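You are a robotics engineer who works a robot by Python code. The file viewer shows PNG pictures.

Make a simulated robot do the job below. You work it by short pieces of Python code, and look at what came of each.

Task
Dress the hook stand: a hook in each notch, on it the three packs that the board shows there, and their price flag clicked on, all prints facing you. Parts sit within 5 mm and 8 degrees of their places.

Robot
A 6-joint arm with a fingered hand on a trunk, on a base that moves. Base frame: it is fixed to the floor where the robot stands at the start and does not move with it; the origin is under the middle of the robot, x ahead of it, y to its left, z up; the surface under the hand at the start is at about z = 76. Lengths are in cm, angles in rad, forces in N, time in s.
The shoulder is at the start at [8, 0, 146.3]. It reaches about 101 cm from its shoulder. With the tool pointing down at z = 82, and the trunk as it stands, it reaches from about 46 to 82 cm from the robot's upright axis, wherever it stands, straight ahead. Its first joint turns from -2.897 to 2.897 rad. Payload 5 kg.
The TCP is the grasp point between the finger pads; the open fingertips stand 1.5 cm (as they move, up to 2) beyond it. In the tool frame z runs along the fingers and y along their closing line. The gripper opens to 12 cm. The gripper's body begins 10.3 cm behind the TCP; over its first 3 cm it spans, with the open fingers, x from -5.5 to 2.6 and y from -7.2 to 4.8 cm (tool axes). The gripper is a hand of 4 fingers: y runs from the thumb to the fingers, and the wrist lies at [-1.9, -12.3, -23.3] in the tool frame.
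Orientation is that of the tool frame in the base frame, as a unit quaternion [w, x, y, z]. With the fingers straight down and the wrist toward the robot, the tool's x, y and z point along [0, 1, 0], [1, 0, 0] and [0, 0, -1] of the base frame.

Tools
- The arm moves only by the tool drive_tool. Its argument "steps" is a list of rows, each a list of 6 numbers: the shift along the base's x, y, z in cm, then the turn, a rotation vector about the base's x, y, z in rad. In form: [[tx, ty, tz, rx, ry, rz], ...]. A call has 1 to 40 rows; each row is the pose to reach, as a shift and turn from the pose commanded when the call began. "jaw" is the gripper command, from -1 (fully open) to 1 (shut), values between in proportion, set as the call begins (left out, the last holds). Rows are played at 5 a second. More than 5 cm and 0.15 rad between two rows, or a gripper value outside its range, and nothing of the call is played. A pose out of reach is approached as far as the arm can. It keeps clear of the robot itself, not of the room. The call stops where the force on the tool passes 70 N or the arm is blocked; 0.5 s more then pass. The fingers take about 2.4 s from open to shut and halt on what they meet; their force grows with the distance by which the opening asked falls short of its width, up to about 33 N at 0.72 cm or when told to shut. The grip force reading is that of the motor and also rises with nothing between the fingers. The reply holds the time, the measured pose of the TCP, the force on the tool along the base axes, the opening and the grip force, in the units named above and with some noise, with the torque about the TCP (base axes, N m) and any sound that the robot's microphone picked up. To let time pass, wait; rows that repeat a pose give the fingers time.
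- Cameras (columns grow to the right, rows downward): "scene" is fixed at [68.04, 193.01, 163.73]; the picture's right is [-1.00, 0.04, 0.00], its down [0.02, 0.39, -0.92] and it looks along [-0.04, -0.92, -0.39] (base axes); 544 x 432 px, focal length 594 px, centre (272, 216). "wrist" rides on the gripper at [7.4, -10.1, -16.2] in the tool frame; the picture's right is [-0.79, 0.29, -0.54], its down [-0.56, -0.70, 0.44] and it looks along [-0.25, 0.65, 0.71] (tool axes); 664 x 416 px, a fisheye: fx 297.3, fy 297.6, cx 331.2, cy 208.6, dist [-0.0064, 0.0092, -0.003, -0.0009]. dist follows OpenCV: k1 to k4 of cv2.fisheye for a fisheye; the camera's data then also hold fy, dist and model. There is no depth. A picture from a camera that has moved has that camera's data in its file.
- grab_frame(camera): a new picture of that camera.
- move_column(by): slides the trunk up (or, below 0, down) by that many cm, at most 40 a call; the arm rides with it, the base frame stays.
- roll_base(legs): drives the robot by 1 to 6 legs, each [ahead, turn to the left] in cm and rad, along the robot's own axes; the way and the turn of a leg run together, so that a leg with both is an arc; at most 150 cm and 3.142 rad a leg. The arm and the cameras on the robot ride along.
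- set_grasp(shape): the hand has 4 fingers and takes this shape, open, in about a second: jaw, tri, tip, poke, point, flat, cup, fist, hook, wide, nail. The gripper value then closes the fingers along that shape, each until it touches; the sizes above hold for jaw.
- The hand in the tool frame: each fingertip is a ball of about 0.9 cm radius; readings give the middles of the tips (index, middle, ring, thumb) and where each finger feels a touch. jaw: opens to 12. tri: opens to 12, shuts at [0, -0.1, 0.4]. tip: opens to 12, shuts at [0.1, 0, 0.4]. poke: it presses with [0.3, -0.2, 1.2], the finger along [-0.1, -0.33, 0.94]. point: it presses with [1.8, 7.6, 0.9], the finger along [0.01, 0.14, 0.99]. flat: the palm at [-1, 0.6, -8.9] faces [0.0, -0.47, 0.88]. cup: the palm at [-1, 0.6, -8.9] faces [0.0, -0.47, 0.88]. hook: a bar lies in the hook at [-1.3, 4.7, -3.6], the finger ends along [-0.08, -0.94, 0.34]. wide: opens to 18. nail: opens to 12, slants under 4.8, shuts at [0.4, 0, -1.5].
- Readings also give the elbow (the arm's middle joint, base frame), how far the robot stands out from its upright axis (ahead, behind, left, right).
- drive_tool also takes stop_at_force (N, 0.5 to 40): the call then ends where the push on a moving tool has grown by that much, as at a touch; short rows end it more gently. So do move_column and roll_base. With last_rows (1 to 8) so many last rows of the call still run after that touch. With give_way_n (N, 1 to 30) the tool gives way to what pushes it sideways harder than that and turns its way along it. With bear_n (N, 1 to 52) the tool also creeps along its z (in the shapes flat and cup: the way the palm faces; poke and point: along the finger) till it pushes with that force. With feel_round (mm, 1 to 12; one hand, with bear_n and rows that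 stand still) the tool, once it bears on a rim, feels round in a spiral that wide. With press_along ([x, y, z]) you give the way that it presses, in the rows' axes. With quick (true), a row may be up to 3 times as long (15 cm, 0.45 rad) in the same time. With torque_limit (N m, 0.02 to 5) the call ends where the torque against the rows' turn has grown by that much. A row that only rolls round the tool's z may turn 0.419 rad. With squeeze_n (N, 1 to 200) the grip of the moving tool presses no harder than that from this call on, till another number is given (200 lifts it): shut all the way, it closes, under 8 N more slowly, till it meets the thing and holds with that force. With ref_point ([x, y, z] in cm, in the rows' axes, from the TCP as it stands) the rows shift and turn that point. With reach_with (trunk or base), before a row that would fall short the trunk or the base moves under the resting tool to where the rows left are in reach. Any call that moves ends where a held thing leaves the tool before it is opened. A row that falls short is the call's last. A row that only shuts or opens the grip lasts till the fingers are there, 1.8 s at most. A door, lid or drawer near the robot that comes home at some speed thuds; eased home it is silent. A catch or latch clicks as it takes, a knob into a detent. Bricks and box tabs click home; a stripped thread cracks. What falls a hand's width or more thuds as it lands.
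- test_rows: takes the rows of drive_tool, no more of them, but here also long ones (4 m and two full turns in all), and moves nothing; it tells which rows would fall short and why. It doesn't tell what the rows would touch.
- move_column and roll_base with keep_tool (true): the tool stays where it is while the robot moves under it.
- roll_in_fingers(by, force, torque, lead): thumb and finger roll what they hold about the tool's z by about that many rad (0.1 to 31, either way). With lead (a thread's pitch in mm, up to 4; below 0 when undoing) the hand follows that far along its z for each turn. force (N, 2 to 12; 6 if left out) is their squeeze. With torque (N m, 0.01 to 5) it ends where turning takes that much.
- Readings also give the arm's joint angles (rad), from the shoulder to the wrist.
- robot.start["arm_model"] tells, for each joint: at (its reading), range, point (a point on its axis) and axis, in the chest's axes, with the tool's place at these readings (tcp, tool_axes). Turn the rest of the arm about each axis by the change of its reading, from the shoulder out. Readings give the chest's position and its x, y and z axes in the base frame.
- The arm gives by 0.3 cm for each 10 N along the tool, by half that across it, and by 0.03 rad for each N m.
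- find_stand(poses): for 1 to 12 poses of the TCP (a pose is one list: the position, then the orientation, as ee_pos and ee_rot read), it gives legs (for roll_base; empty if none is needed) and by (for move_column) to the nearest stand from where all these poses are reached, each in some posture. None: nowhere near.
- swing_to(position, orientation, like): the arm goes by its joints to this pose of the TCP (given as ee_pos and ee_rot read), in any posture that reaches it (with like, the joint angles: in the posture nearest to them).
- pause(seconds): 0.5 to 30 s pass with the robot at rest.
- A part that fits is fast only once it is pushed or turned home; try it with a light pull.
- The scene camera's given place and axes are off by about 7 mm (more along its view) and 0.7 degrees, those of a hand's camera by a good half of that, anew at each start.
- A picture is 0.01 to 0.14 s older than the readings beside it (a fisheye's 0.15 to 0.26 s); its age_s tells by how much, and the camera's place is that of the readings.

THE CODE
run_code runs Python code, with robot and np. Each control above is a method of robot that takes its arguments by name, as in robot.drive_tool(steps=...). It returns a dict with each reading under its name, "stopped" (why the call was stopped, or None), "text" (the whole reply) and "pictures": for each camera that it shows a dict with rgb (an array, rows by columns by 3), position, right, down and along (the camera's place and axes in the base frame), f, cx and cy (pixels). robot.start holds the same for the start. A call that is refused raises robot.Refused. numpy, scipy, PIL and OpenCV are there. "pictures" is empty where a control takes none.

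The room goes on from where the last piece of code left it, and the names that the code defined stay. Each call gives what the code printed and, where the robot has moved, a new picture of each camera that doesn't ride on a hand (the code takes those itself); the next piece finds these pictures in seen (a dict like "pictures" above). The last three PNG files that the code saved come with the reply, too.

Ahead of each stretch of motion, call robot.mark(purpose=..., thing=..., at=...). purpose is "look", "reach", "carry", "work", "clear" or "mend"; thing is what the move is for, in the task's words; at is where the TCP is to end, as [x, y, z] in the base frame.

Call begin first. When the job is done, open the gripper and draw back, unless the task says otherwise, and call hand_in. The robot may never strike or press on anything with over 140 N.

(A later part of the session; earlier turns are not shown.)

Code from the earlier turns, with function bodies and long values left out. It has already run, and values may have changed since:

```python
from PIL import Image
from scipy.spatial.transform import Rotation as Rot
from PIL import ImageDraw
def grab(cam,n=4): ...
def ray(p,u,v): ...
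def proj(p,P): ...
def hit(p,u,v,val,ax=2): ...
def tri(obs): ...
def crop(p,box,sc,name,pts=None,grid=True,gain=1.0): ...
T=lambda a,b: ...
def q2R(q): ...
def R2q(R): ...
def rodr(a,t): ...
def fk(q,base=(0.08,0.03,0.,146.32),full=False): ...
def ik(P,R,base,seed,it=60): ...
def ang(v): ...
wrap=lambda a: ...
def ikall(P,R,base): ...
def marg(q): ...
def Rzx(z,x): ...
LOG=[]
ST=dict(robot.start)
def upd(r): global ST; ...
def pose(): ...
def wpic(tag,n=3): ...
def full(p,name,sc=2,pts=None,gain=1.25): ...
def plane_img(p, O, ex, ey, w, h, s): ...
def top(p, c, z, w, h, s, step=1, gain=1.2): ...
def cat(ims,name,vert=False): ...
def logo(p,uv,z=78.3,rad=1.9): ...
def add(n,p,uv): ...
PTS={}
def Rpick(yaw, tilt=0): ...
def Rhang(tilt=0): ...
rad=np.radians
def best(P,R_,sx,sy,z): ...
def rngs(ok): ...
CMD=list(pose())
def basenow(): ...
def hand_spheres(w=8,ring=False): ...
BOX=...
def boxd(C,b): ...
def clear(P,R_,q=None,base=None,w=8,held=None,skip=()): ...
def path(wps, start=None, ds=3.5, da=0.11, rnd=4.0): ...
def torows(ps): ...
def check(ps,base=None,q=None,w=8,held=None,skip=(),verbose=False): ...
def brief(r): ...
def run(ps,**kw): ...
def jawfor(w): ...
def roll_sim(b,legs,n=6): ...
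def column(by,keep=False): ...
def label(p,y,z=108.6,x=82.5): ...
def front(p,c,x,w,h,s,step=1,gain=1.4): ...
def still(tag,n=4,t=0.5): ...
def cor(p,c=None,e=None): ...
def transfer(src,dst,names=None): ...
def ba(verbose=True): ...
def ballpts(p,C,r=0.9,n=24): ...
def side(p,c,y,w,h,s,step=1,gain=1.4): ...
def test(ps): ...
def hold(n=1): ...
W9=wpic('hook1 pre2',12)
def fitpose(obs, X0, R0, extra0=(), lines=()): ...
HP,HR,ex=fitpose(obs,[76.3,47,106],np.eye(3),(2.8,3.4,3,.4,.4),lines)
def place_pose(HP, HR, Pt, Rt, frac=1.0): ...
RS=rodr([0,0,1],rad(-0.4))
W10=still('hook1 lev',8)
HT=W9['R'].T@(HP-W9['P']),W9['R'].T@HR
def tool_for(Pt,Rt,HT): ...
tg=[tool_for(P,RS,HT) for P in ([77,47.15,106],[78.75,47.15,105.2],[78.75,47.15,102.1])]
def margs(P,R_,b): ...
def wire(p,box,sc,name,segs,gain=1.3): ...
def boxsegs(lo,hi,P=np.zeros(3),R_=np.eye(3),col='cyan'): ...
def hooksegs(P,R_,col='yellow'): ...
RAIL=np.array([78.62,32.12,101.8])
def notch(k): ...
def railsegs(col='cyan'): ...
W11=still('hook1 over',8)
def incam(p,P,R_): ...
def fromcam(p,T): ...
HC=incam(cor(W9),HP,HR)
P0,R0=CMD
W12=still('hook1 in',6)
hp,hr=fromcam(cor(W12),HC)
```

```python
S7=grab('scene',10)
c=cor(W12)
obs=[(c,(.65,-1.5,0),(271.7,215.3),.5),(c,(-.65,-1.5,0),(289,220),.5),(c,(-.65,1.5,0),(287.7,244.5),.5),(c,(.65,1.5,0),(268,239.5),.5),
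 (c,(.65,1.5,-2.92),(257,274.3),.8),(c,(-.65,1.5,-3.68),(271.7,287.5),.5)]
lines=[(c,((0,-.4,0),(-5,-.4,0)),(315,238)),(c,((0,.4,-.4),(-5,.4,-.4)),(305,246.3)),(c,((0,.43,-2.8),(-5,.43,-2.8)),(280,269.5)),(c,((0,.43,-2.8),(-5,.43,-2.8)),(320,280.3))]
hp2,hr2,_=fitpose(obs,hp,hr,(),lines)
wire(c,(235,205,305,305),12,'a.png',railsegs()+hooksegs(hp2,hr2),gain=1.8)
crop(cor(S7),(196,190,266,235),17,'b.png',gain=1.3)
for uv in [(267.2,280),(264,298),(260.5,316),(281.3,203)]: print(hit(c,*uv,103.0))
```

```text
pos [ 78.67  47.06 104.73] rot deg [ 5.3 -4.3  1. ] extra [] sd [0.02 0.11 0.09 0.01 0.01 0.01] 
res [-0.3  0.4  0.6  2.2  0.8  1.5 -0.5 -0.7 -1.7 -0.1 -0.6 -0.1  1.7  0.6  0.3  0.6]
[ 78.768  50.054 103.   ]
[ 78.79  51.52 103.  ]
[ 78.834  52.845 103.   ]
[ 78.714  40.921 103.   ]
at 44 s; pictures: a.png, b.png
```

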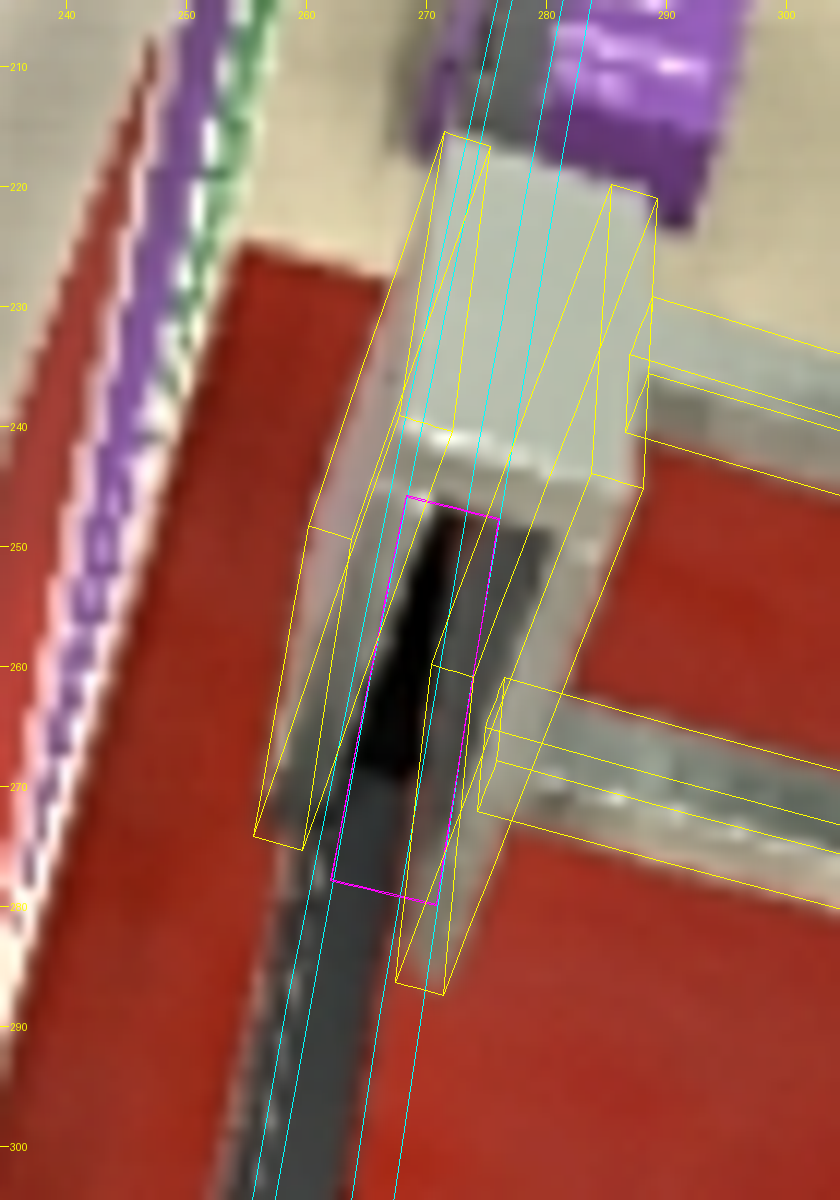

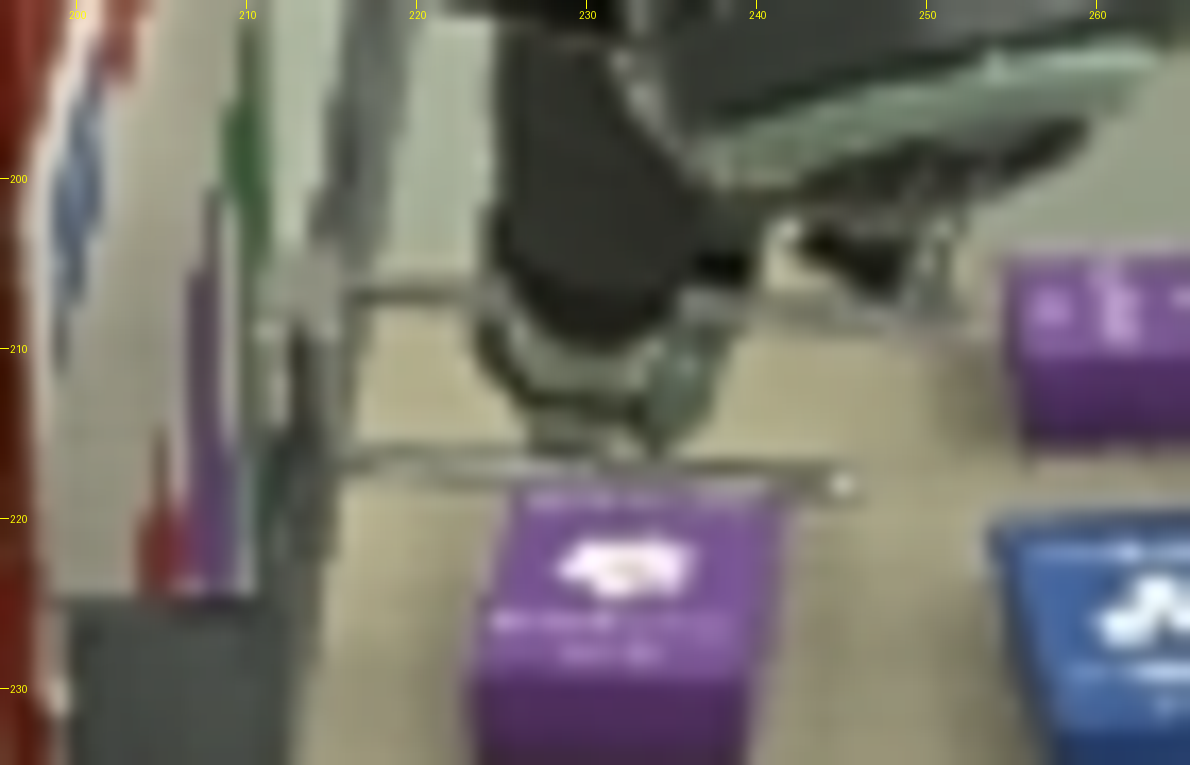

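```python
def about(P,R_,C,rv,shift=(0,0,0)):
    dR=Rot.from_rotvec(rv).as_matrix();C=np.asarray(C,float);return C+dR@(P-C)+np.asarray(shift,float),dR@R_
P0,R0=CMD;C=P0+R0@HT[0]+[0,0,-2.9]
rv=np.radians([-2,0,-1.8])
r=run([about(P0,R0,C,rv*.3,[.1,0,.4]),about(P0,R0,C,rv*.6,[.22,-.1,.4]),about(P0,R0,C,rv*.7,[.22,-.12,-.1]),about(P0,R0,C,rv,[.22,-.12,-.8])],stop_at_force=3)
W13=still('hook1 in2',6);print(ST['joint angles'],ST['mean force'],ST.get('touch'))
hp,hr=fromcam(cor(W13),HC);print(hp,np.degrees(Rot.from_matrix(hr).as_rotvec()))
wire(cor(W13),(220,195,330,335),9,'a.png',railsegs()+hooksegs(hp,hr),gain=1.7)
```

```text
ee_pos=[74.53, 47.31, 102.46] force=[-0.5, 0.2, -0.2] torque=[0.03, 0.0, 0.0] grip_width=0.16 gripper_force=20.6  {'touch': [None, None, [-4.28, 1.98, -3.4], None], "joints allow a turn about the tool's z of": [0.0, -4.014]}
  err [-0.02  0.12  0.16] [ 0.001 -0.004 -0.006]
hook1 in2 pos [74.54, 47.31, 102.48] F [0.2, -0.3, -1.4] T [-0.01, 0.03, -0.01] w 0.16
[0.276, 0.483, 0.0, 1.075, -1.033, -1.983, 2.203] [-0.54, -0.06, -0.19] [None, None, [-4.36, 2.03, -3.37], None]
[ 79.079  47.083 103.662] [ 0.952 -0.595  0.224]
at 46 s; pictures: scene, a.png
```

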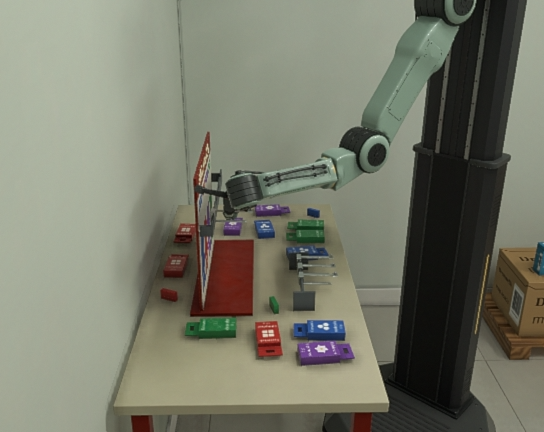

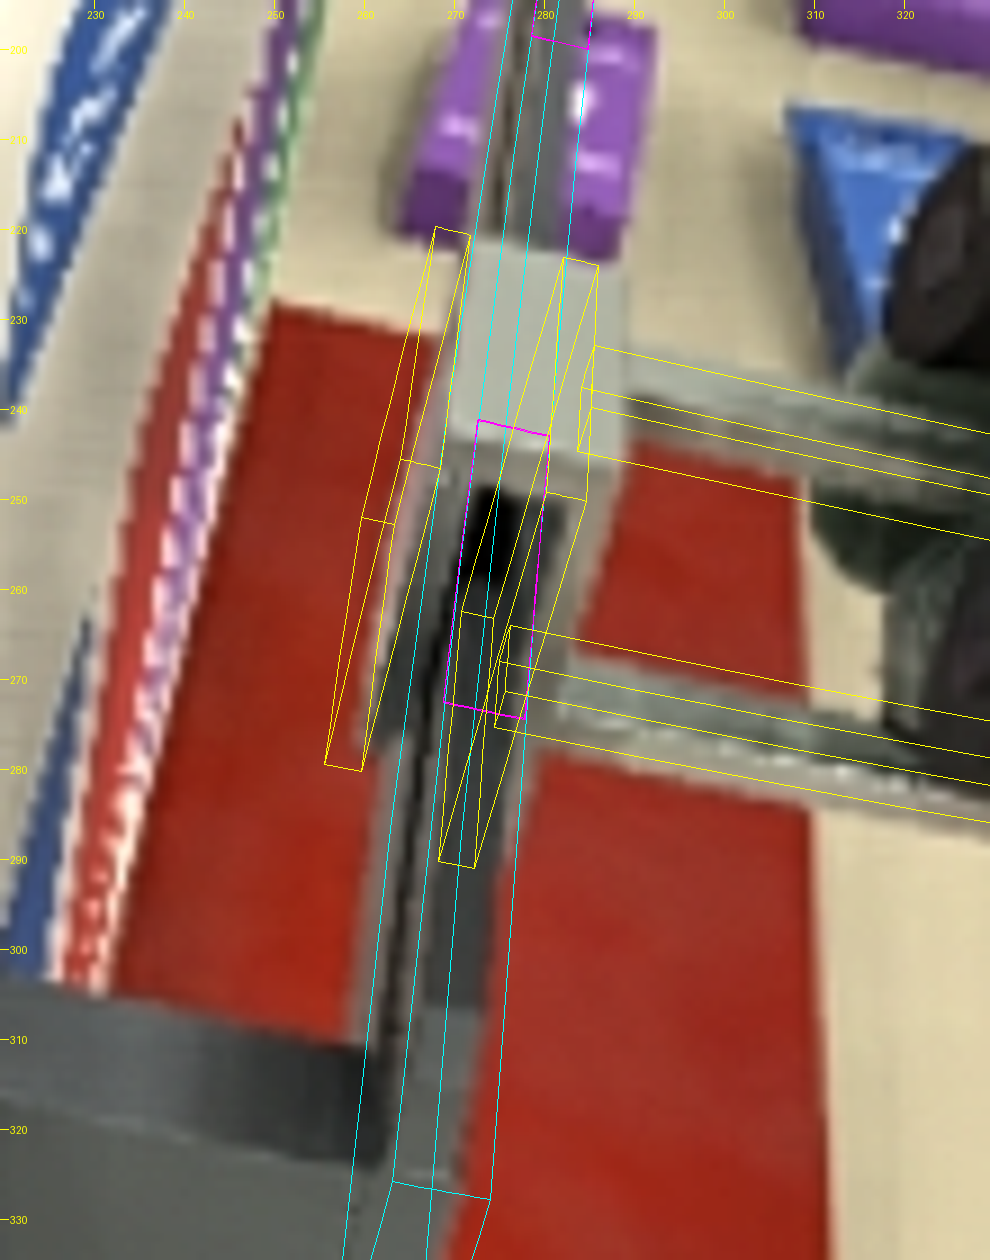

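```python
P0,R0=CMD
r=run([(P0+[-.08,0,-.6],R0),(P0+[-.1,0,-1.2],R0),(P0+[-.1,0,-1.85],R0)],stop_at_force=3)
W14=still('hook1 down',6);print(ST['joint angles'],ST['mean force'],ST.get('touch'));S8=grab('scene',8)
wire(cor(W14),(220,185,330,325),9,'a.png',railsegs()+hooksegs(notch(0)+[0,0,.3],RS),gain=1.7)
wire(cor(S8),(196,195,266,240),17,'b.png',hooksegs(notch(0)+[0,0,.3],RS),gain=1.3)
```

```text
ee_pos=[74.53, 47.32, 101.81] force=[0.6, -0.1, -0.4] torque=[-0.01, 0.01, -0.05] grip_width=0.11 gripper_force=19.8 STOP:stopped in row 3: the force on the tool changed by as much as was asked; the commanded pose now lies on the row's line, as far along as the tool got {'touch': [None, None, [-4.26, 2.11, -3.43], None], "joints allow a turn about the tool's z of": [0.0, -4.014], 'stopped in row 3': "the force on the tool changed by as much as was asked; the commanded pose now lies on the row's line, as far along as the tool got"}
  off target [0.083 0.127 1.358] [ 0.001 -0.004 -0.004]
hook1 down pos [74.48, 47.24, 101.67] F [-0.5, 1.3, -0.7] T [-0.01, 0.07, -0.06] w 0.11
[0.276, 0.483, 0.0, 1.054, -1.026, -1.972, 2.222] [-0.26, 0.71, -0.3] [None, None, [-4.25, 2.07, -3.37], None]
at 48 s; pictures: scene, a.png, b.png
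```

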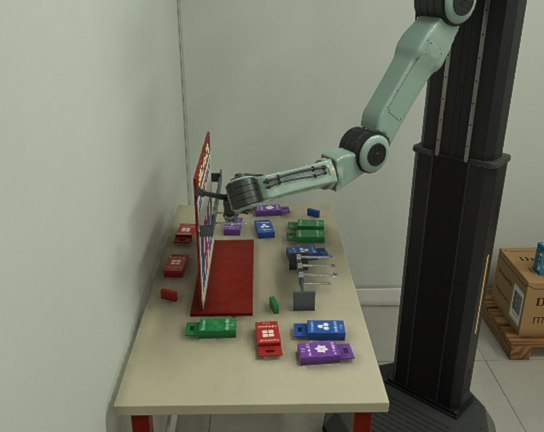

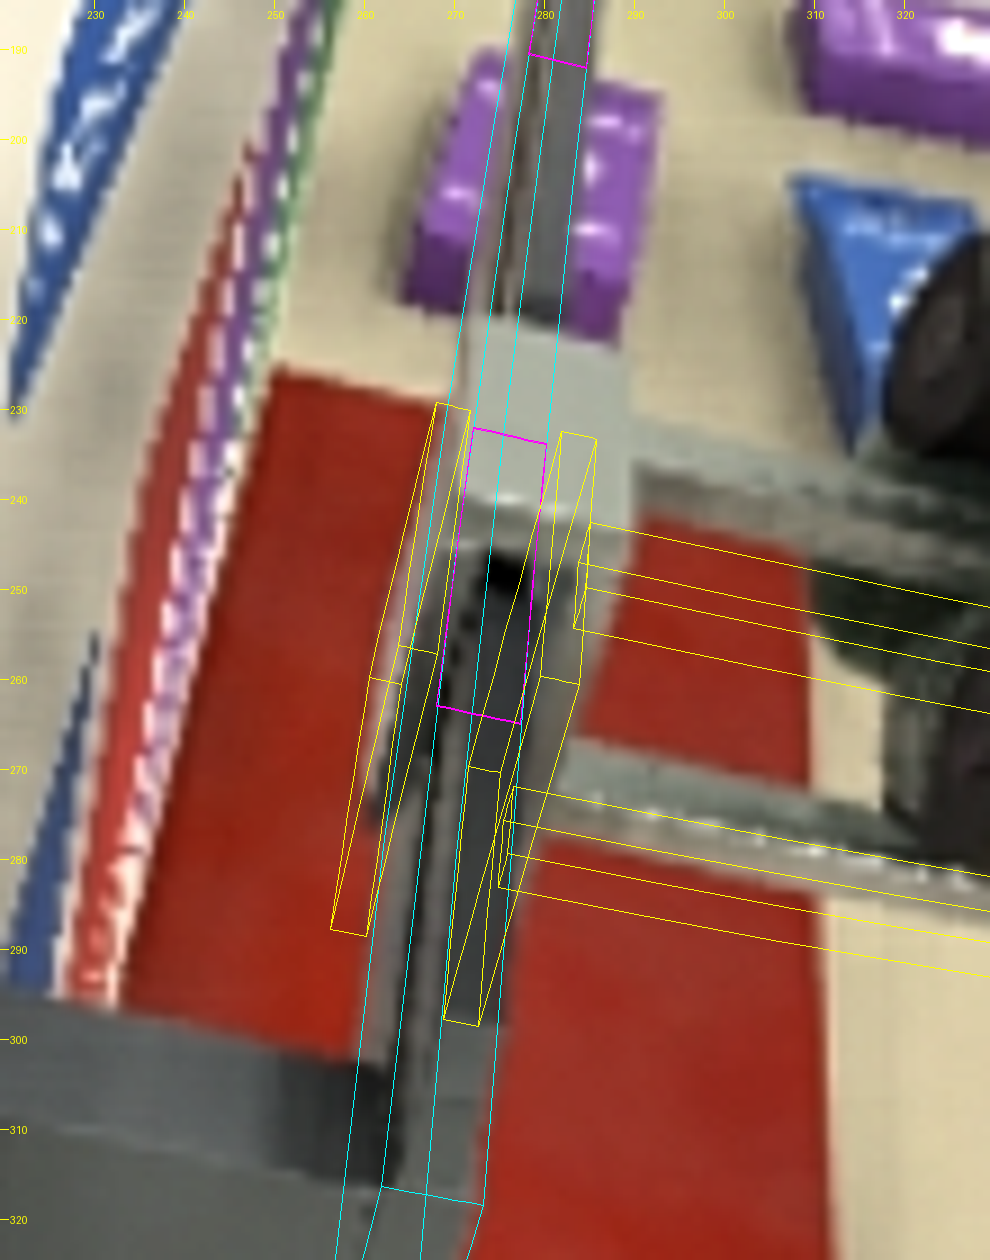

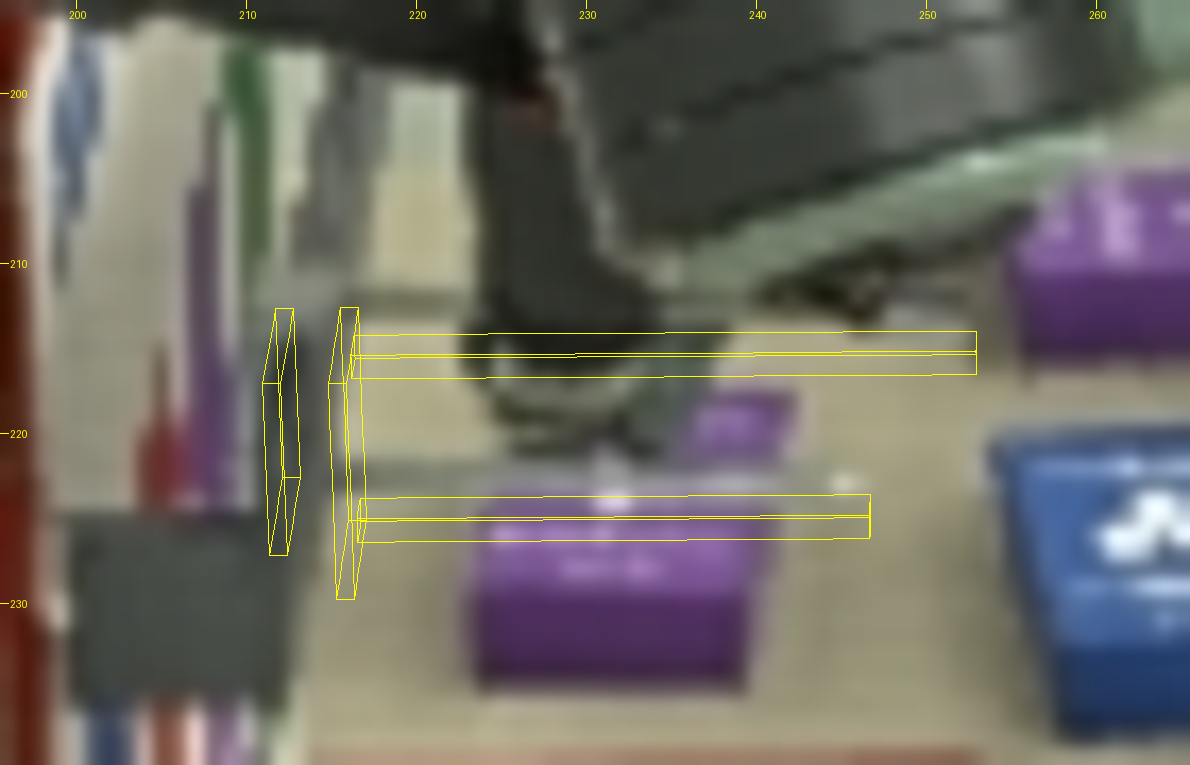

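```python
c=cor(W14)
obs=[(c,(.65,-1.5,0),(271.8,219),.5),(c,(-.65,-1.5,0),(289,222.8),.5),(c,(-.65,1.5,0),(289.7,242.3),.5),(c,(.65,1.5,0),(270.5,238.8),.5),
 (c,(.65,1.5,-2.92),(261,277),.8)]
lines=[(c,((0,-.4,0),(-5,-.4,0)),(310,235.5)),(c,((0,.4,-.4),(-5,.4,-.4)),(305,244.7)),(c,((0,.43,-2.8),(-5,.43,-2.8)),(289,274.7)),(c,((0,.43,-2.8),(-5,.43,-2.8)),(320,281.3))]
hp2,hr2,_=fitpose(obs,notch(0)+[0,0,1],RS,(),lines)
print(hit(c,273,250,102.55),hit(c,273,250,103),hit(c,270,298.5,103),hit(c,268,323,101.8))
crop(c,(250,205,310,290),14,'a.png',gain=2.2)
```

```text
pos [ 78.65  47.14 103.28] rot deg [10.8 -1.9  0. ] extra [] sd [0.02 0.14 0.1  0.01 0.01 0.01] 
res [-0.7  0.2  1.   2.   2.   1.7 -1.3 -1.7 -2.4  0.8  0.4 -0.3  1.4  1.4]
[ 78.9    48.372 102.55 ] [ 78.955  48.941 103.   ] [ 78.873  52.846 103.   ] [ 78.724  53.485 101.8  ]
at 48 s; pictures: a.png
```

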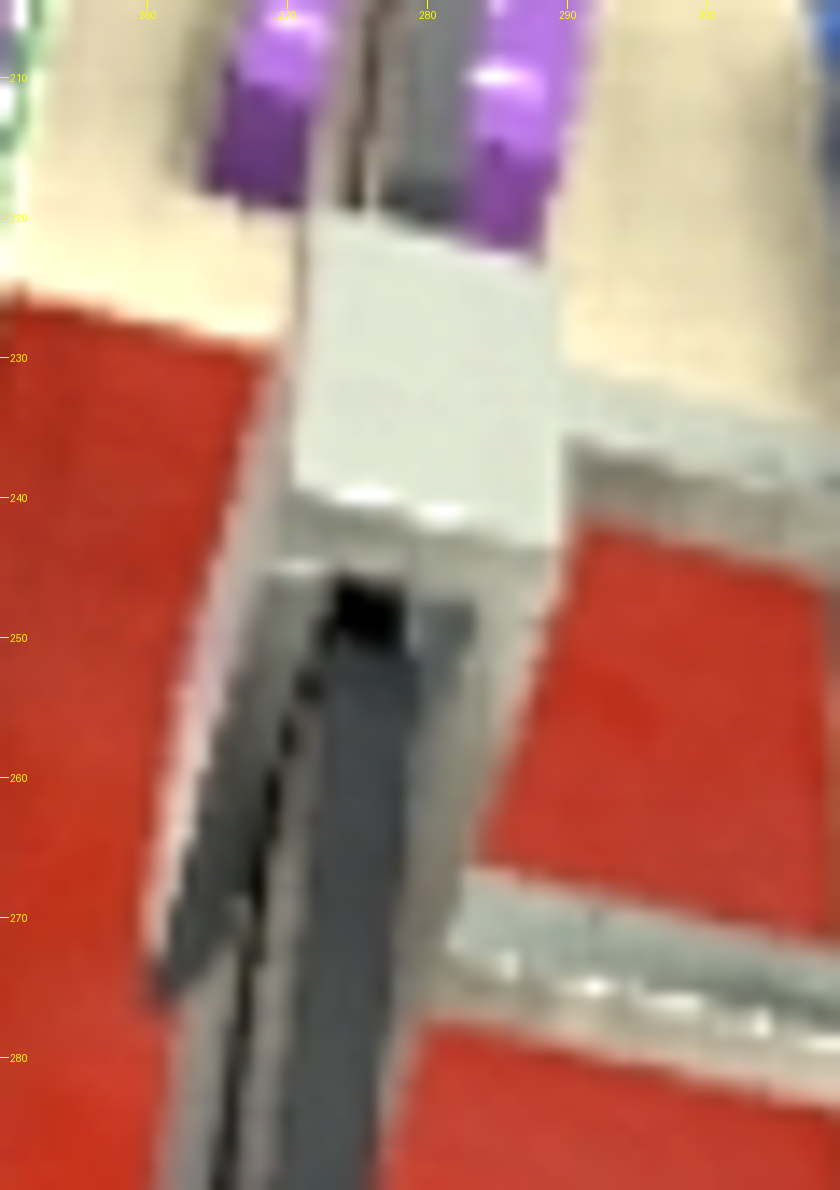

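```python
P0,R0=CMD
robot.mark(purpose='clear',thing='hook 1',at=(P0+[0,0,.6]).tolist())
r=run([(P0+[0,0,.3],R0),(P0+[0,0,.5],R0),(P0+[0,0,.6],R0),(P0+[0,0,.6],R0)],jaw=jawfor(3.2));print(r['text'])
W15=still('hook1 rel',6);S9=grab('scene',8)
wire(cor(W15),(220,185,360,325),8,'a.png',railsegs()+hooksegs(notch(0)+[0,0,.3],RS),gain=1.7)
wire(cor(S9),(196,195,266,240),17,'b.png',hooksegs(notch(0)+[0,0,.3],RS),gain=1.3)
```

```text
ee_pos=[74.6, 47.4, 102.34] force=[-0.3, -0.4, 0.2] torque=[0.03, 0.03, 0.0] grip_width=2.99 gripper_force=0.0  {"joints allow a turn about the tool's z of": [0.0, -4.014]}
  err [ 0.07  0.08 -0.07] [-0.    -0.002  0.   ]
time: 49.1
ee_pos: [74.6, 47.4, 102.34]
ee_rot: [0.213, 0.96, -0.105, 0.151]
force: [-0.3, -0.4, 0.2]
torque: [0.03, 0.03, 0.0]
grip_width: 2.99
gripper_force: 0.0
shape: tri
fingertips: [[1.05, 2.35, 0.51], [-1.14, 2.34, 0.28], [-3.3, -0.82, -6.76], [-0.02, -2.85, 0.34]]
joint angles: [0.274, 0.483, 0.0, 1.072, -1.033, -1.983, 2.206]
elbow: [40.74, 52.03, 121.48]
joints allow a turn about the tool's z of: [0.0, -4.014]
trunk travel left (down, up): [-83.8, 0.2]
robot x, y, heading: [15.88, 35.37, 0.797]
stands out: [68.1, 29.6, 33.8, 36.9]
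chest position: [15.72, 35.21, 155.9]
chest axes: [[0.7024, 0.7118, 0.0], [-0.7118, 0.7024, 0.0001], [0.0001, 0.0, 1.0]]
hook1 rel pos [74.59, 47.4, 102.32] F [1.5, -0.9, 0.6] T [-0.03, 0.03, 0.01] w 3.22
at 50 s; pictures: scene, a.png, b.png
```

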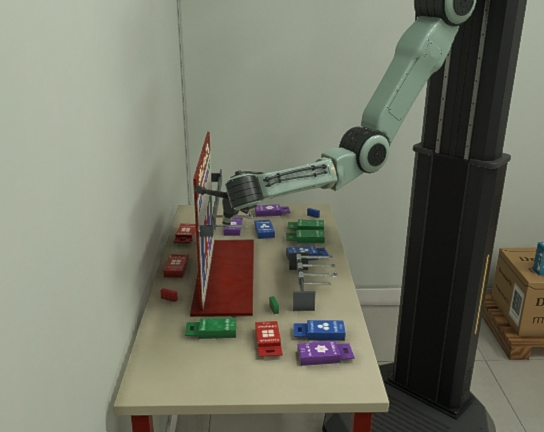

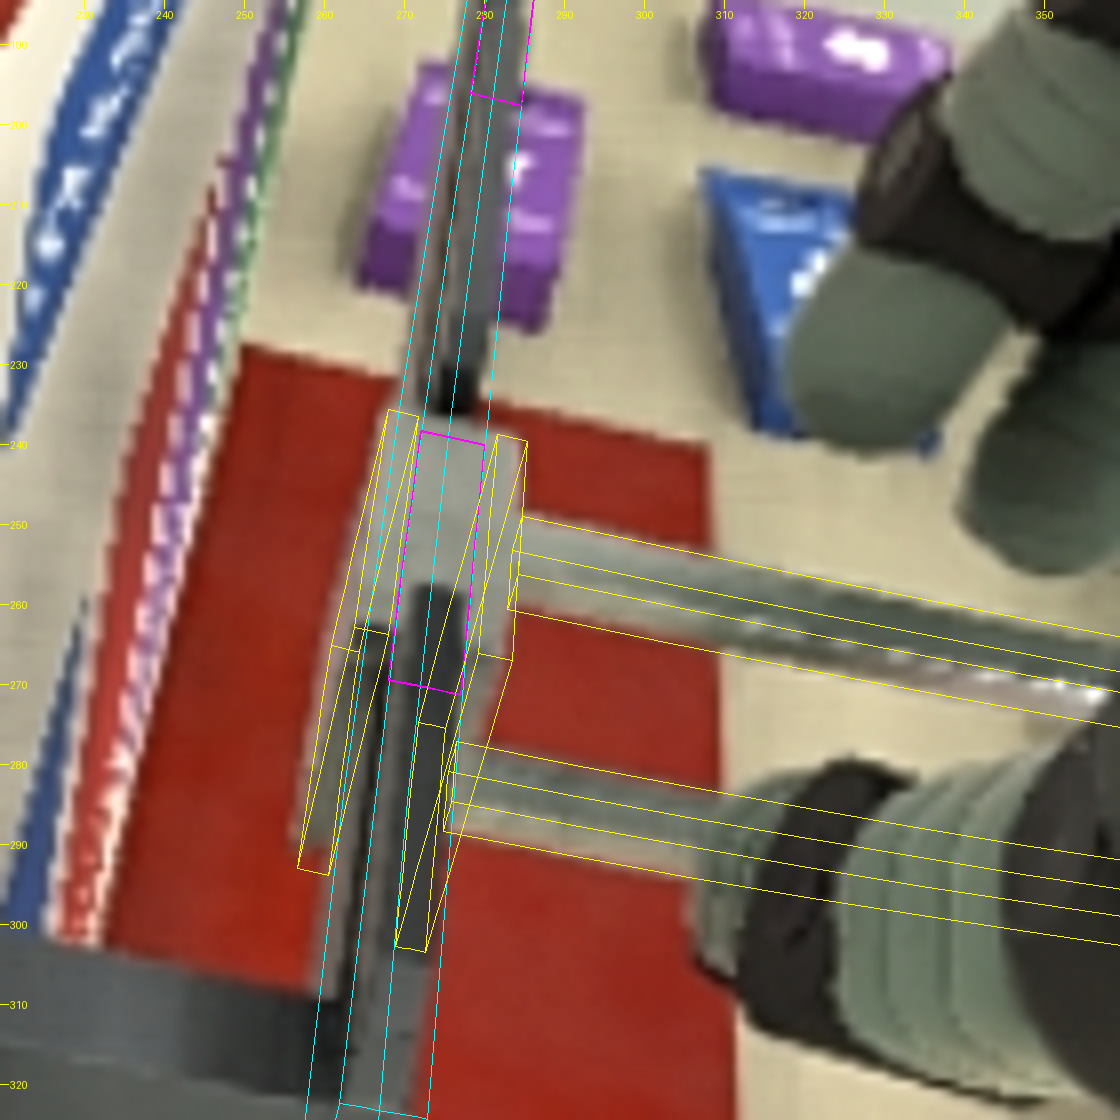

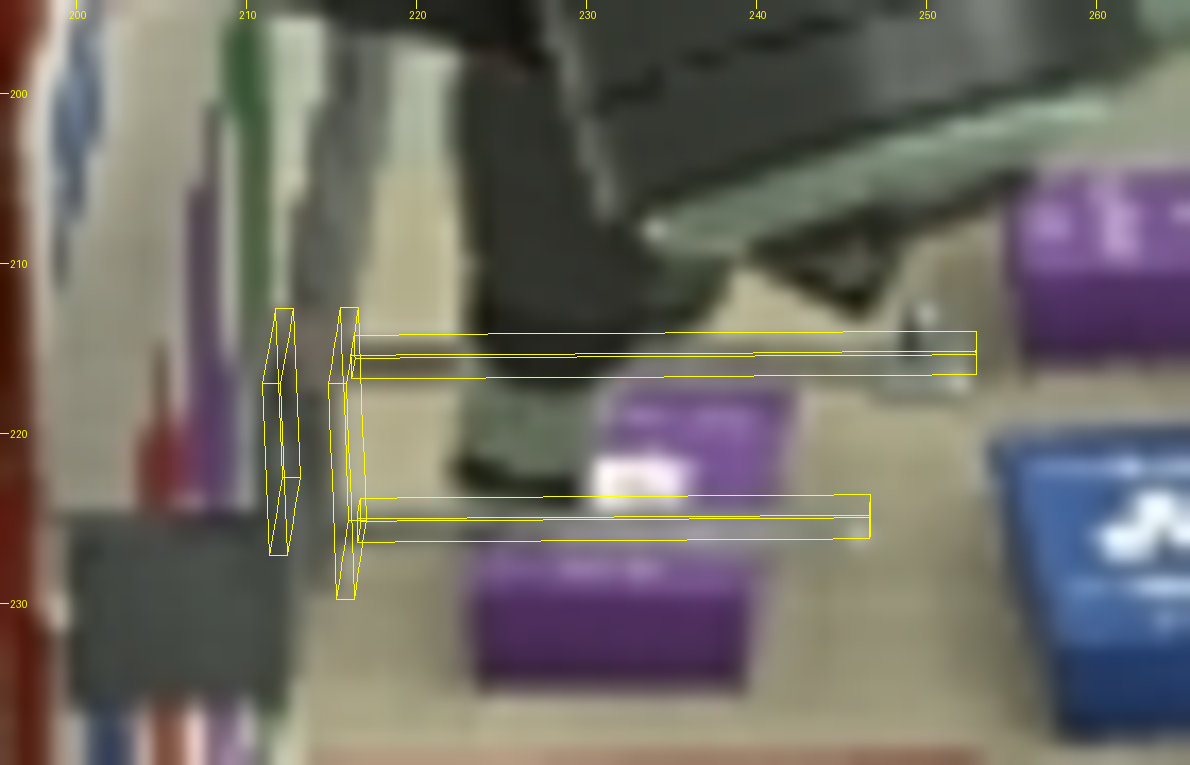

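```python
p_,R_=fk(np.array(ST['joint angles']),basenow());print(p_-pose()[0],Rot.from_matrix(R_@pose()[1].T).as_rotvec(),ik(*pose(),basenow(),ST['joint angles']))
for t in (0,4,8):
    Rh=Rpick(0,rad(t))
    print(t,[margs(np.array(P,float),Rh,basenow()) for P in ([51.3,43.6,82.3],[51.3,43.6,87],[54,42,94],[62,39,102],[70,37,106],[73,37,106],[75.1,37,106],[75.1,37,102.4],[75.1,27,106],[75.1,17,106],[51.3,32.6,82.3])])
```

```text
[-0.156 -0.075  0.095] [-0.002  0.001 -0.002] [ 0.274  0.487  0.     1.064 -1.03  -1.978  2.211]
0 [(0.29, 1.52), (0.17, 1.69), (0.05, 1.86), (-0.04, 1.88), (-0.02, 1.73), (0.01, 1.63), (0.03, 1.55), (0.11, 1.48), (0.14, 1.58), (0.26, 1.53), (0.49, 1.6)]
4 [(0.33, 1.55), (0.21, 1.71), (0.09, 1.89), (0.01, 1.92), (0.02, 1.78), (0.05, 1.68), (0.07, 1.61), (0.15, 1.53), (0.18, 1.63), (0.3, 1.59), (0.55, 1.63)]
8 [(0.37, 1.57), (0.25, 1.73), (0.14, 1.91), (0.06, 1.96), (0.07, 1.83), (0.09, 1.73), (0.12, 1.66), (0.19, 1.59), (0.23, 1.69), (0.35, 1.64), (0.61, 1.64)]
at 50 s; pictures: none, as the robot has not moved
```

```python
RH=Rpick(rad(-0.3),rad(5))
def slerp(Ra,Rb,t): return Rot.from_rotvec(Rot.from_matrix(Rb@Ra.T).as_rotvec()*t).as_matrix()@Ra
CMD[:]=pose();P0,R0=CMD
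G2=np.array([51.4,43.55,82.35])
R18=Rpick(0,rad(18))
ps=path([(P0+[-.5,0,3.2],slerp(R0,R18,.35)),(np.array([66,46.5,106]),R18),(np.array([57,44.5,100]),Rpick(0,rad(14))),(G2+[0,0,5],RH)],rnd=1.5)
BOX['hook1']=([68.2,46.1,98.7],[78.7,48.1,102.9])
check(ps,w=3,verbose=True,skip=('rail',));test(ps)
```

```text
0 [ 74.4  47.4 103.3] [ 0.28  0.45  0.    1.18 -1.02 -1.98  2.14] (0.1, 'hook1', 'tip')
1 [ 73.9  47.4 105.2] [ 0.29  0.38  0.    1.39 -0.99 -1.98  2.01] (1.1, 'hook1', 'tip')
2 [ 71.6  47.1 105.7] [ 0.3   0.29  0.    1.59 -0.93 -1.98  1.92] (1.5, 'hook1', 'tip')
3 [ 68.9  46.8 105.8] [ 0.31  0.19  0.    1.77 -0.86 -1.98  1.86] (1.8, 'hook1', 'tip')
4 [ 66.1  46.5 105.8] [ 0.32  0.1   0.    1.92 -0.79 -1.97  1.81] (2.4, 'hook1', 'tip')
5 [ 63.4  45.9 104.3] [ 0.31  0.03  0.    1.97 -0.77 -1.96  1.83] (3.9, 'hook1', 'tip')
6 [ 60.7  45.3 102.4] [ 0.3  -0.03  0.    1.99 -0.75 -1.96  1.86] (6.5, 'hook1', 'tip')
7 [ 58.   44.7 100.6] [ 0.28 -0.1   0.    2.01 -0.73 -1.95  1.89] (9.2, 'hook1', 'tip')
8 [56.1 44.3 98. ] [ 0.28 -0.14  0.    1.98 -0.71 -1.92  1.94] (11.1, 'hook1', 'tip')
9 [54.8 44.1 95. ] [ 0.28 -0.16  0.    1.91 -0.68 -1.89  1.98] (11.8, 'rack', 'tip')
10 [53.4 43.9 91.9] [ 0.27 -0.17  0.    1.85 -0.65 -1.85  2.01] (8.8, 'rack', 'tip')
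11 [52.1 43.7 88.9] [ 0.27 -0.18  0.    1.77 -0.62 -1.81  2.05] (5.9, 'rack', 'tip')
12 [51.4 43.6 87.4] [ 0.27 -0.19  0.    1.73 -0.61 -1.79  2.06] (4.5, 'rack', 'tip')
13 rows; margin (0.03, 'j', 5, 'row', 2) clear (0.1, 'hook1', 'tip', 0) maxstep 0.21 q [ 0.27 -0.19  0.    1.73 -0.61 -1.79  2.06]
test: every row is in reach
fingertips at the last pose, as now bent (base frame): [[52.4, 40.9, 87.0], [50.2, 41.0, 86.9], [47.5, 44.3, 93.6], [51.3, 46.0, 87.1]]
at 50 s; pictures: scene
```

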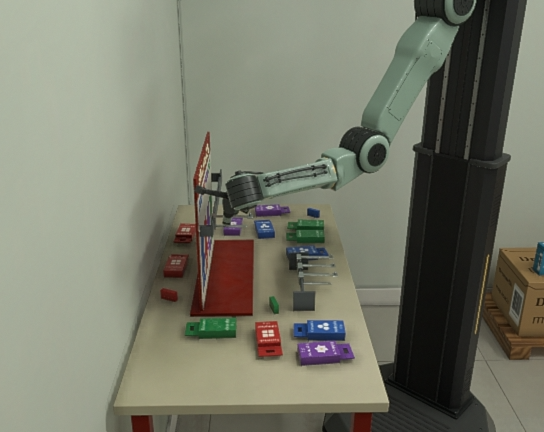

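```python
robot.mark(purpose='reach',thing='hook 2',at=G2.tolist())
run(ps,jaw=jawfor(2.6))
W16=still('hook2 above',6)
wire(cor(W16),(240,190,420,340),7,'a.png',hooksegs(PTS['sad2'],RS)+hooksegs(PTS['sad3'],RS),gain=1.5)
```

```text
ee_pos=[51.32, 43.29, 87.38] force=[1.2, 0.2, -0.7] torque=[0.04, -0.01, 0.01] grip_width=2.69 gripper_force=0.1  {"joints allow a turn about the tool's z of": [0.524, -0.349]}
  err [-0.08 -0.26  0.03] [-0.002  0.003 -0.001]
hook2 above pos [51.34, 43.29, 87.4] F [0.4, 0.3, 0.7] T [0.0, 0.02, -0.02] w 2.69
at 53 s; pictures: scene, a.png
```

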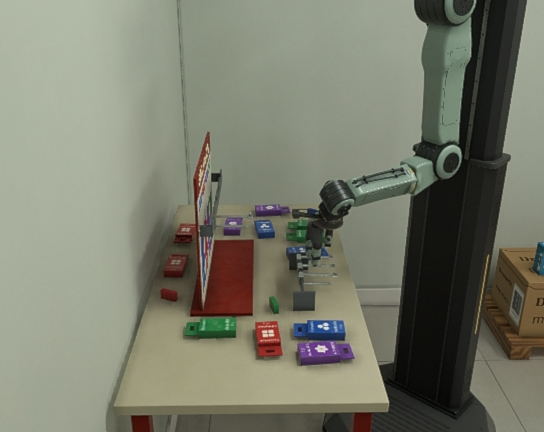

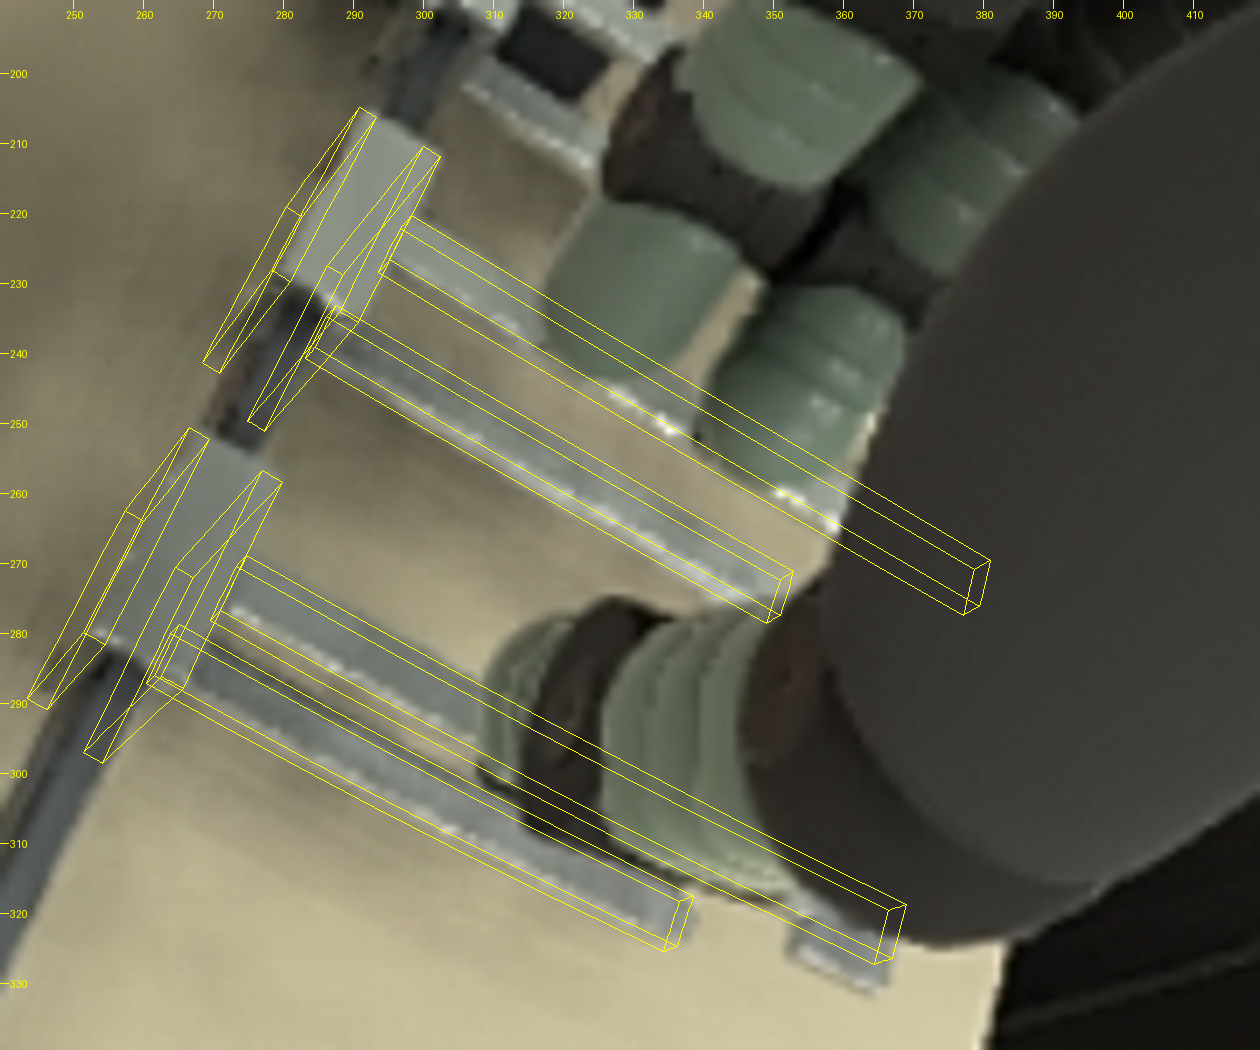

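```python
def camoff():
    t=[];rs=[]
    for W in LOG:
        Rc=np.array([W['right'],W['down'],W['along']]).T;t.append(W['R'].T@(W['position']-W['P']));rs.append(W['R'].T@Rc)
    print(np.mean(t,0),np.std(t,0),np.std(Rot.from_matrix(rs).as_rotvec(),0));return np.mean(t,0),Rot.from_matrix(rs).mean().as_matrix()
TC=camoff()
def toolcam(W):
    raw=W.get('raw',W);Rc=Rot.from_matrix(np.array([raw['right'],raw['down'],raw['along']]).T).as_matrix();R_=Rc@TC[1].T
    return raw['position']-R_@TC[0],R_
def sync(W): 
    P,R_=toolcam(W);print('sync',(P-CMD[0]).round(2),Rot.from_matrix(R_@CMD[1].T).as_rotvec().round(3));CMD[:]=[P,R_]
sync(W16)
G2=np.array([51.4,43.66-0.12,82.33])
r=run(path([(G2,RH)],ds=1.5),stop_at_force=5,jaw=jawfor(2.3))
if not r['stopped']:
    r=run(hold(1),jaw=1,squeeze_n=9)
    W17=still('hook2 shut',6);print(ST['fingertips'],ST.get('touch'),ST['gripper_force'],toolcam(W17)[0])
    wire(cor(W17),(220,170,400,320),7,'a.png',hooksegs(PTS['sad2'],RS),gain=1.5)
```

```text
[  7.364 -10.151 -16.054] [0.111 0.104 0.066] [0.002 0.002 0.002]
sync [-0.01 -0.28  0.16] [-0.003  0.003  0.001]
ee_pos=[51.36, 43.55, 82.44] force=[0.3, 0.4, -0.3] torque=[0.02, -0.02, -0.03] grip_width=2.16 gripper_force=0.1  {"joints allow a turn about the tool's z of": [1.222, -0.349]}
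  err [-0.04  0.01  0.11] [-0.002  0.003 -0.001]
ee_pos=[51.35, 43.55, 82.44] force=[0.0, 0.4, 1.3] torque=[0.0, 0.01, 0.01] grip_width=0.27 gripper_force=9.4  {'mean force': [0.17, 0.19, 0.21], 'touch': [[1.11, 0.2, 0.51], [-1.07, 0.25, 0.31], None, [0.04, -0.61, 0.33]], "joints allow a turn about the tool's z of": [1.222, -0.349]}
  err [-0.05  0.01  0.11] [-0.002  0.003 -0.001]
hook2 shut pos [51.36, 43.54, 82.47] F [0.5, 0.4, 0.0] T [0.01, -0.03, -0.01] w 0.09
[[1.16, 0.83, 0.62], [-1.17, 0.87, 0.59], [-3.36, -0.79, -7.21], [0.01, -1.4, 0.47]] [[1.19, 0.18, 0.48], [-1.2, 0.14, 0.27], None, [0.05, -0.64, 0.45]] 8.9 [51.337 43.608 82.349]
at 57 s; pictures: scene, a.png
```

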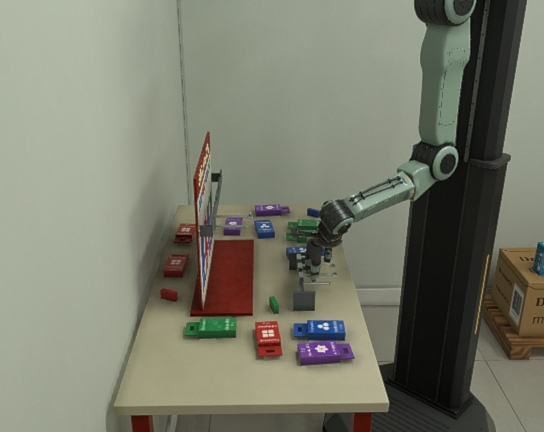

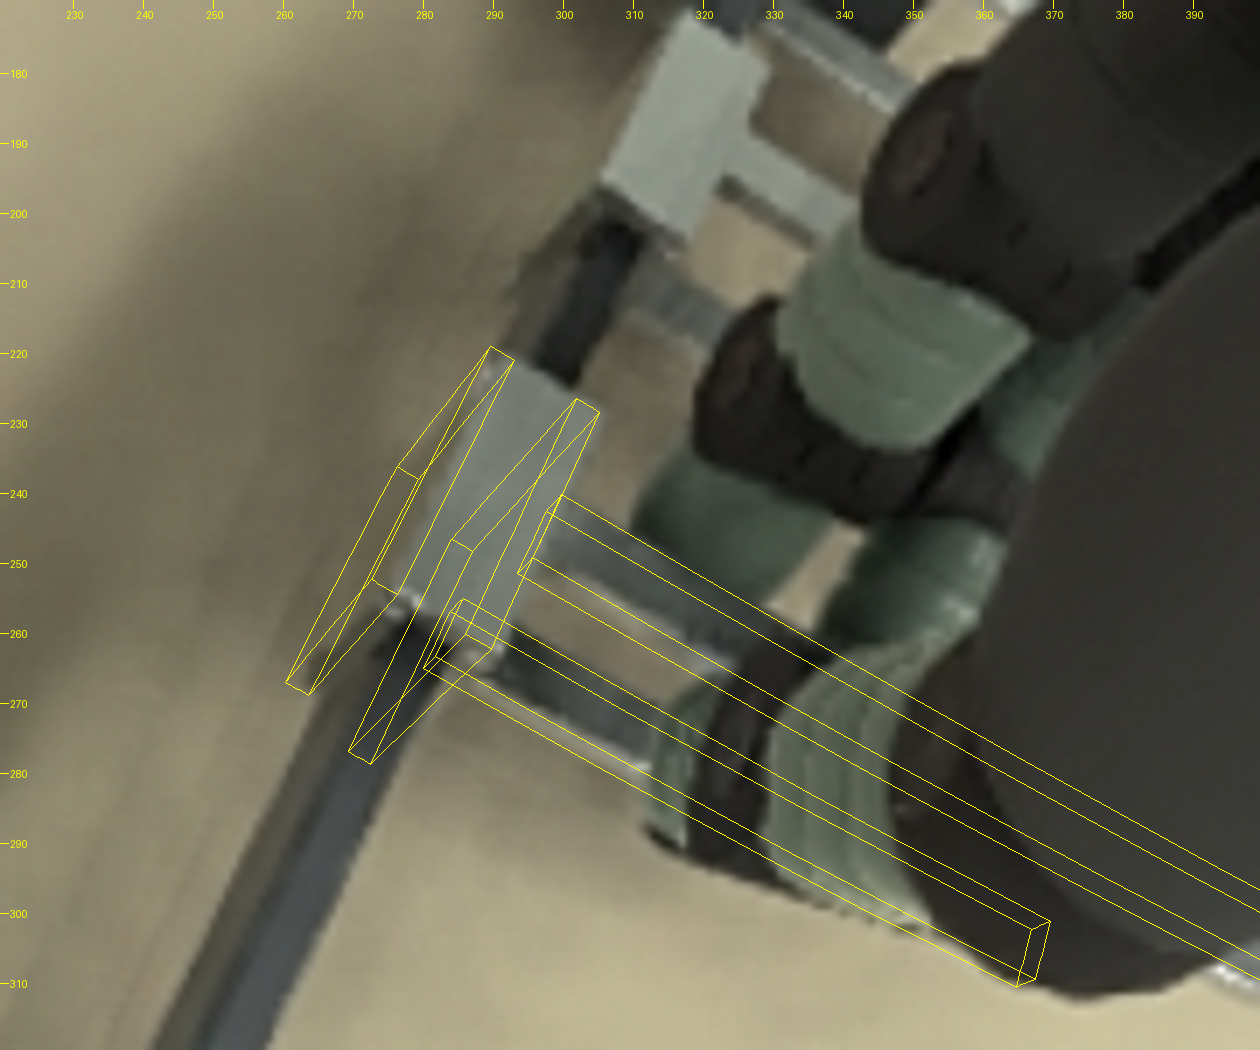

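```python
robot.mark(purpose='carry',thing='hook 2',at=[73,37.1,106.5])
r=run(path([(CMD[0]+[0,0,3.8],CMD[1])],ds=1.3),stop_at_force=8);print(r['fingertips'])
if not r['stopped']:
    ps=path([(np.array([54,42,94]),Rpick(0,rad(9))),(np.array([63,37.5,104]),Rpick(0,rad(13))),(np.array([73,37.0,106.5]),RH)])
    check(ps,w=1);run(ps)
    W18=still('hook2 pre',8);S10=grab('scene',8);print(ST['fingertips'],ST.get('touch'))
    wire(cor(W18),(220,190,360,320),9,'a.png',railsegs(),gain=1.5)
    crop(cor(S10),(200,175,272,222),17,'b.png',gain=1.2)
```

```text
ee_pos=[51.31, 43.7, 86.07] force=[0.9, -0.2, 0.5] torque=[-0.02, 0.04, -0.01] grip_width=0.1 gripper_force=9.5  {'touch': [[1.09, 0.12, 0.51], [-1.25, 0.2, 0.24], None, [-0.01, -0.6, 0.39]], "joints allow a turn about the tool's z of": [0.698, -0.349]}
  err [-0.09  0.16 -0.06] [-0.002  0.003 -0.001]
[[1.04, 0.79, 0.55], [-1.17, 0.87, 0.59], [-3.22, -0.5, -7.72], [0.01, -1.4, 0.47]]
11 rows; margin (0.05, 'j', 5, 'row', 10) clear (4.4, 'rail', 'tip', 10) maxstep 0.11 q [ 0.62  0.31  0.    1.7  -0.71 -1.96  1.48]
ee_pos=[72.79, 37.17, 106.29] force=[0.1, -0.7, -0.3] torque=[0.01, 0.07, 0.03] grip_width=0.1 gripper_force=9.4  {'touch': [[1.08, 0.06, 0.47], [-1.2, 0.22, 0.31], None, [0.05, -0.65, 0.43]], "joints allow a turn about the tool's z of": [0.0, -3.142]}
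  err [-0.21  0.17 -0.21] [ 0.     0.003 -0.005]
hook2 pre pos [72.78, 37.16, 106.25] F [-1.0, -0.8, -0.1] T [0.0, 0.02, 0.02] w 0.1
[[1.04, 0.79, 0.55], [-1.17, 0.87, 0.59], [-3.22, -0.5, -7.72], [0.01, -1.4, 0.47]] [[1.06, 0.06, 0.57], [-1.25, 0.24, 0.33], None, [0.03, -0.63, 0.32]]
at 62 s; pictures: scene, a.png, b.png
```

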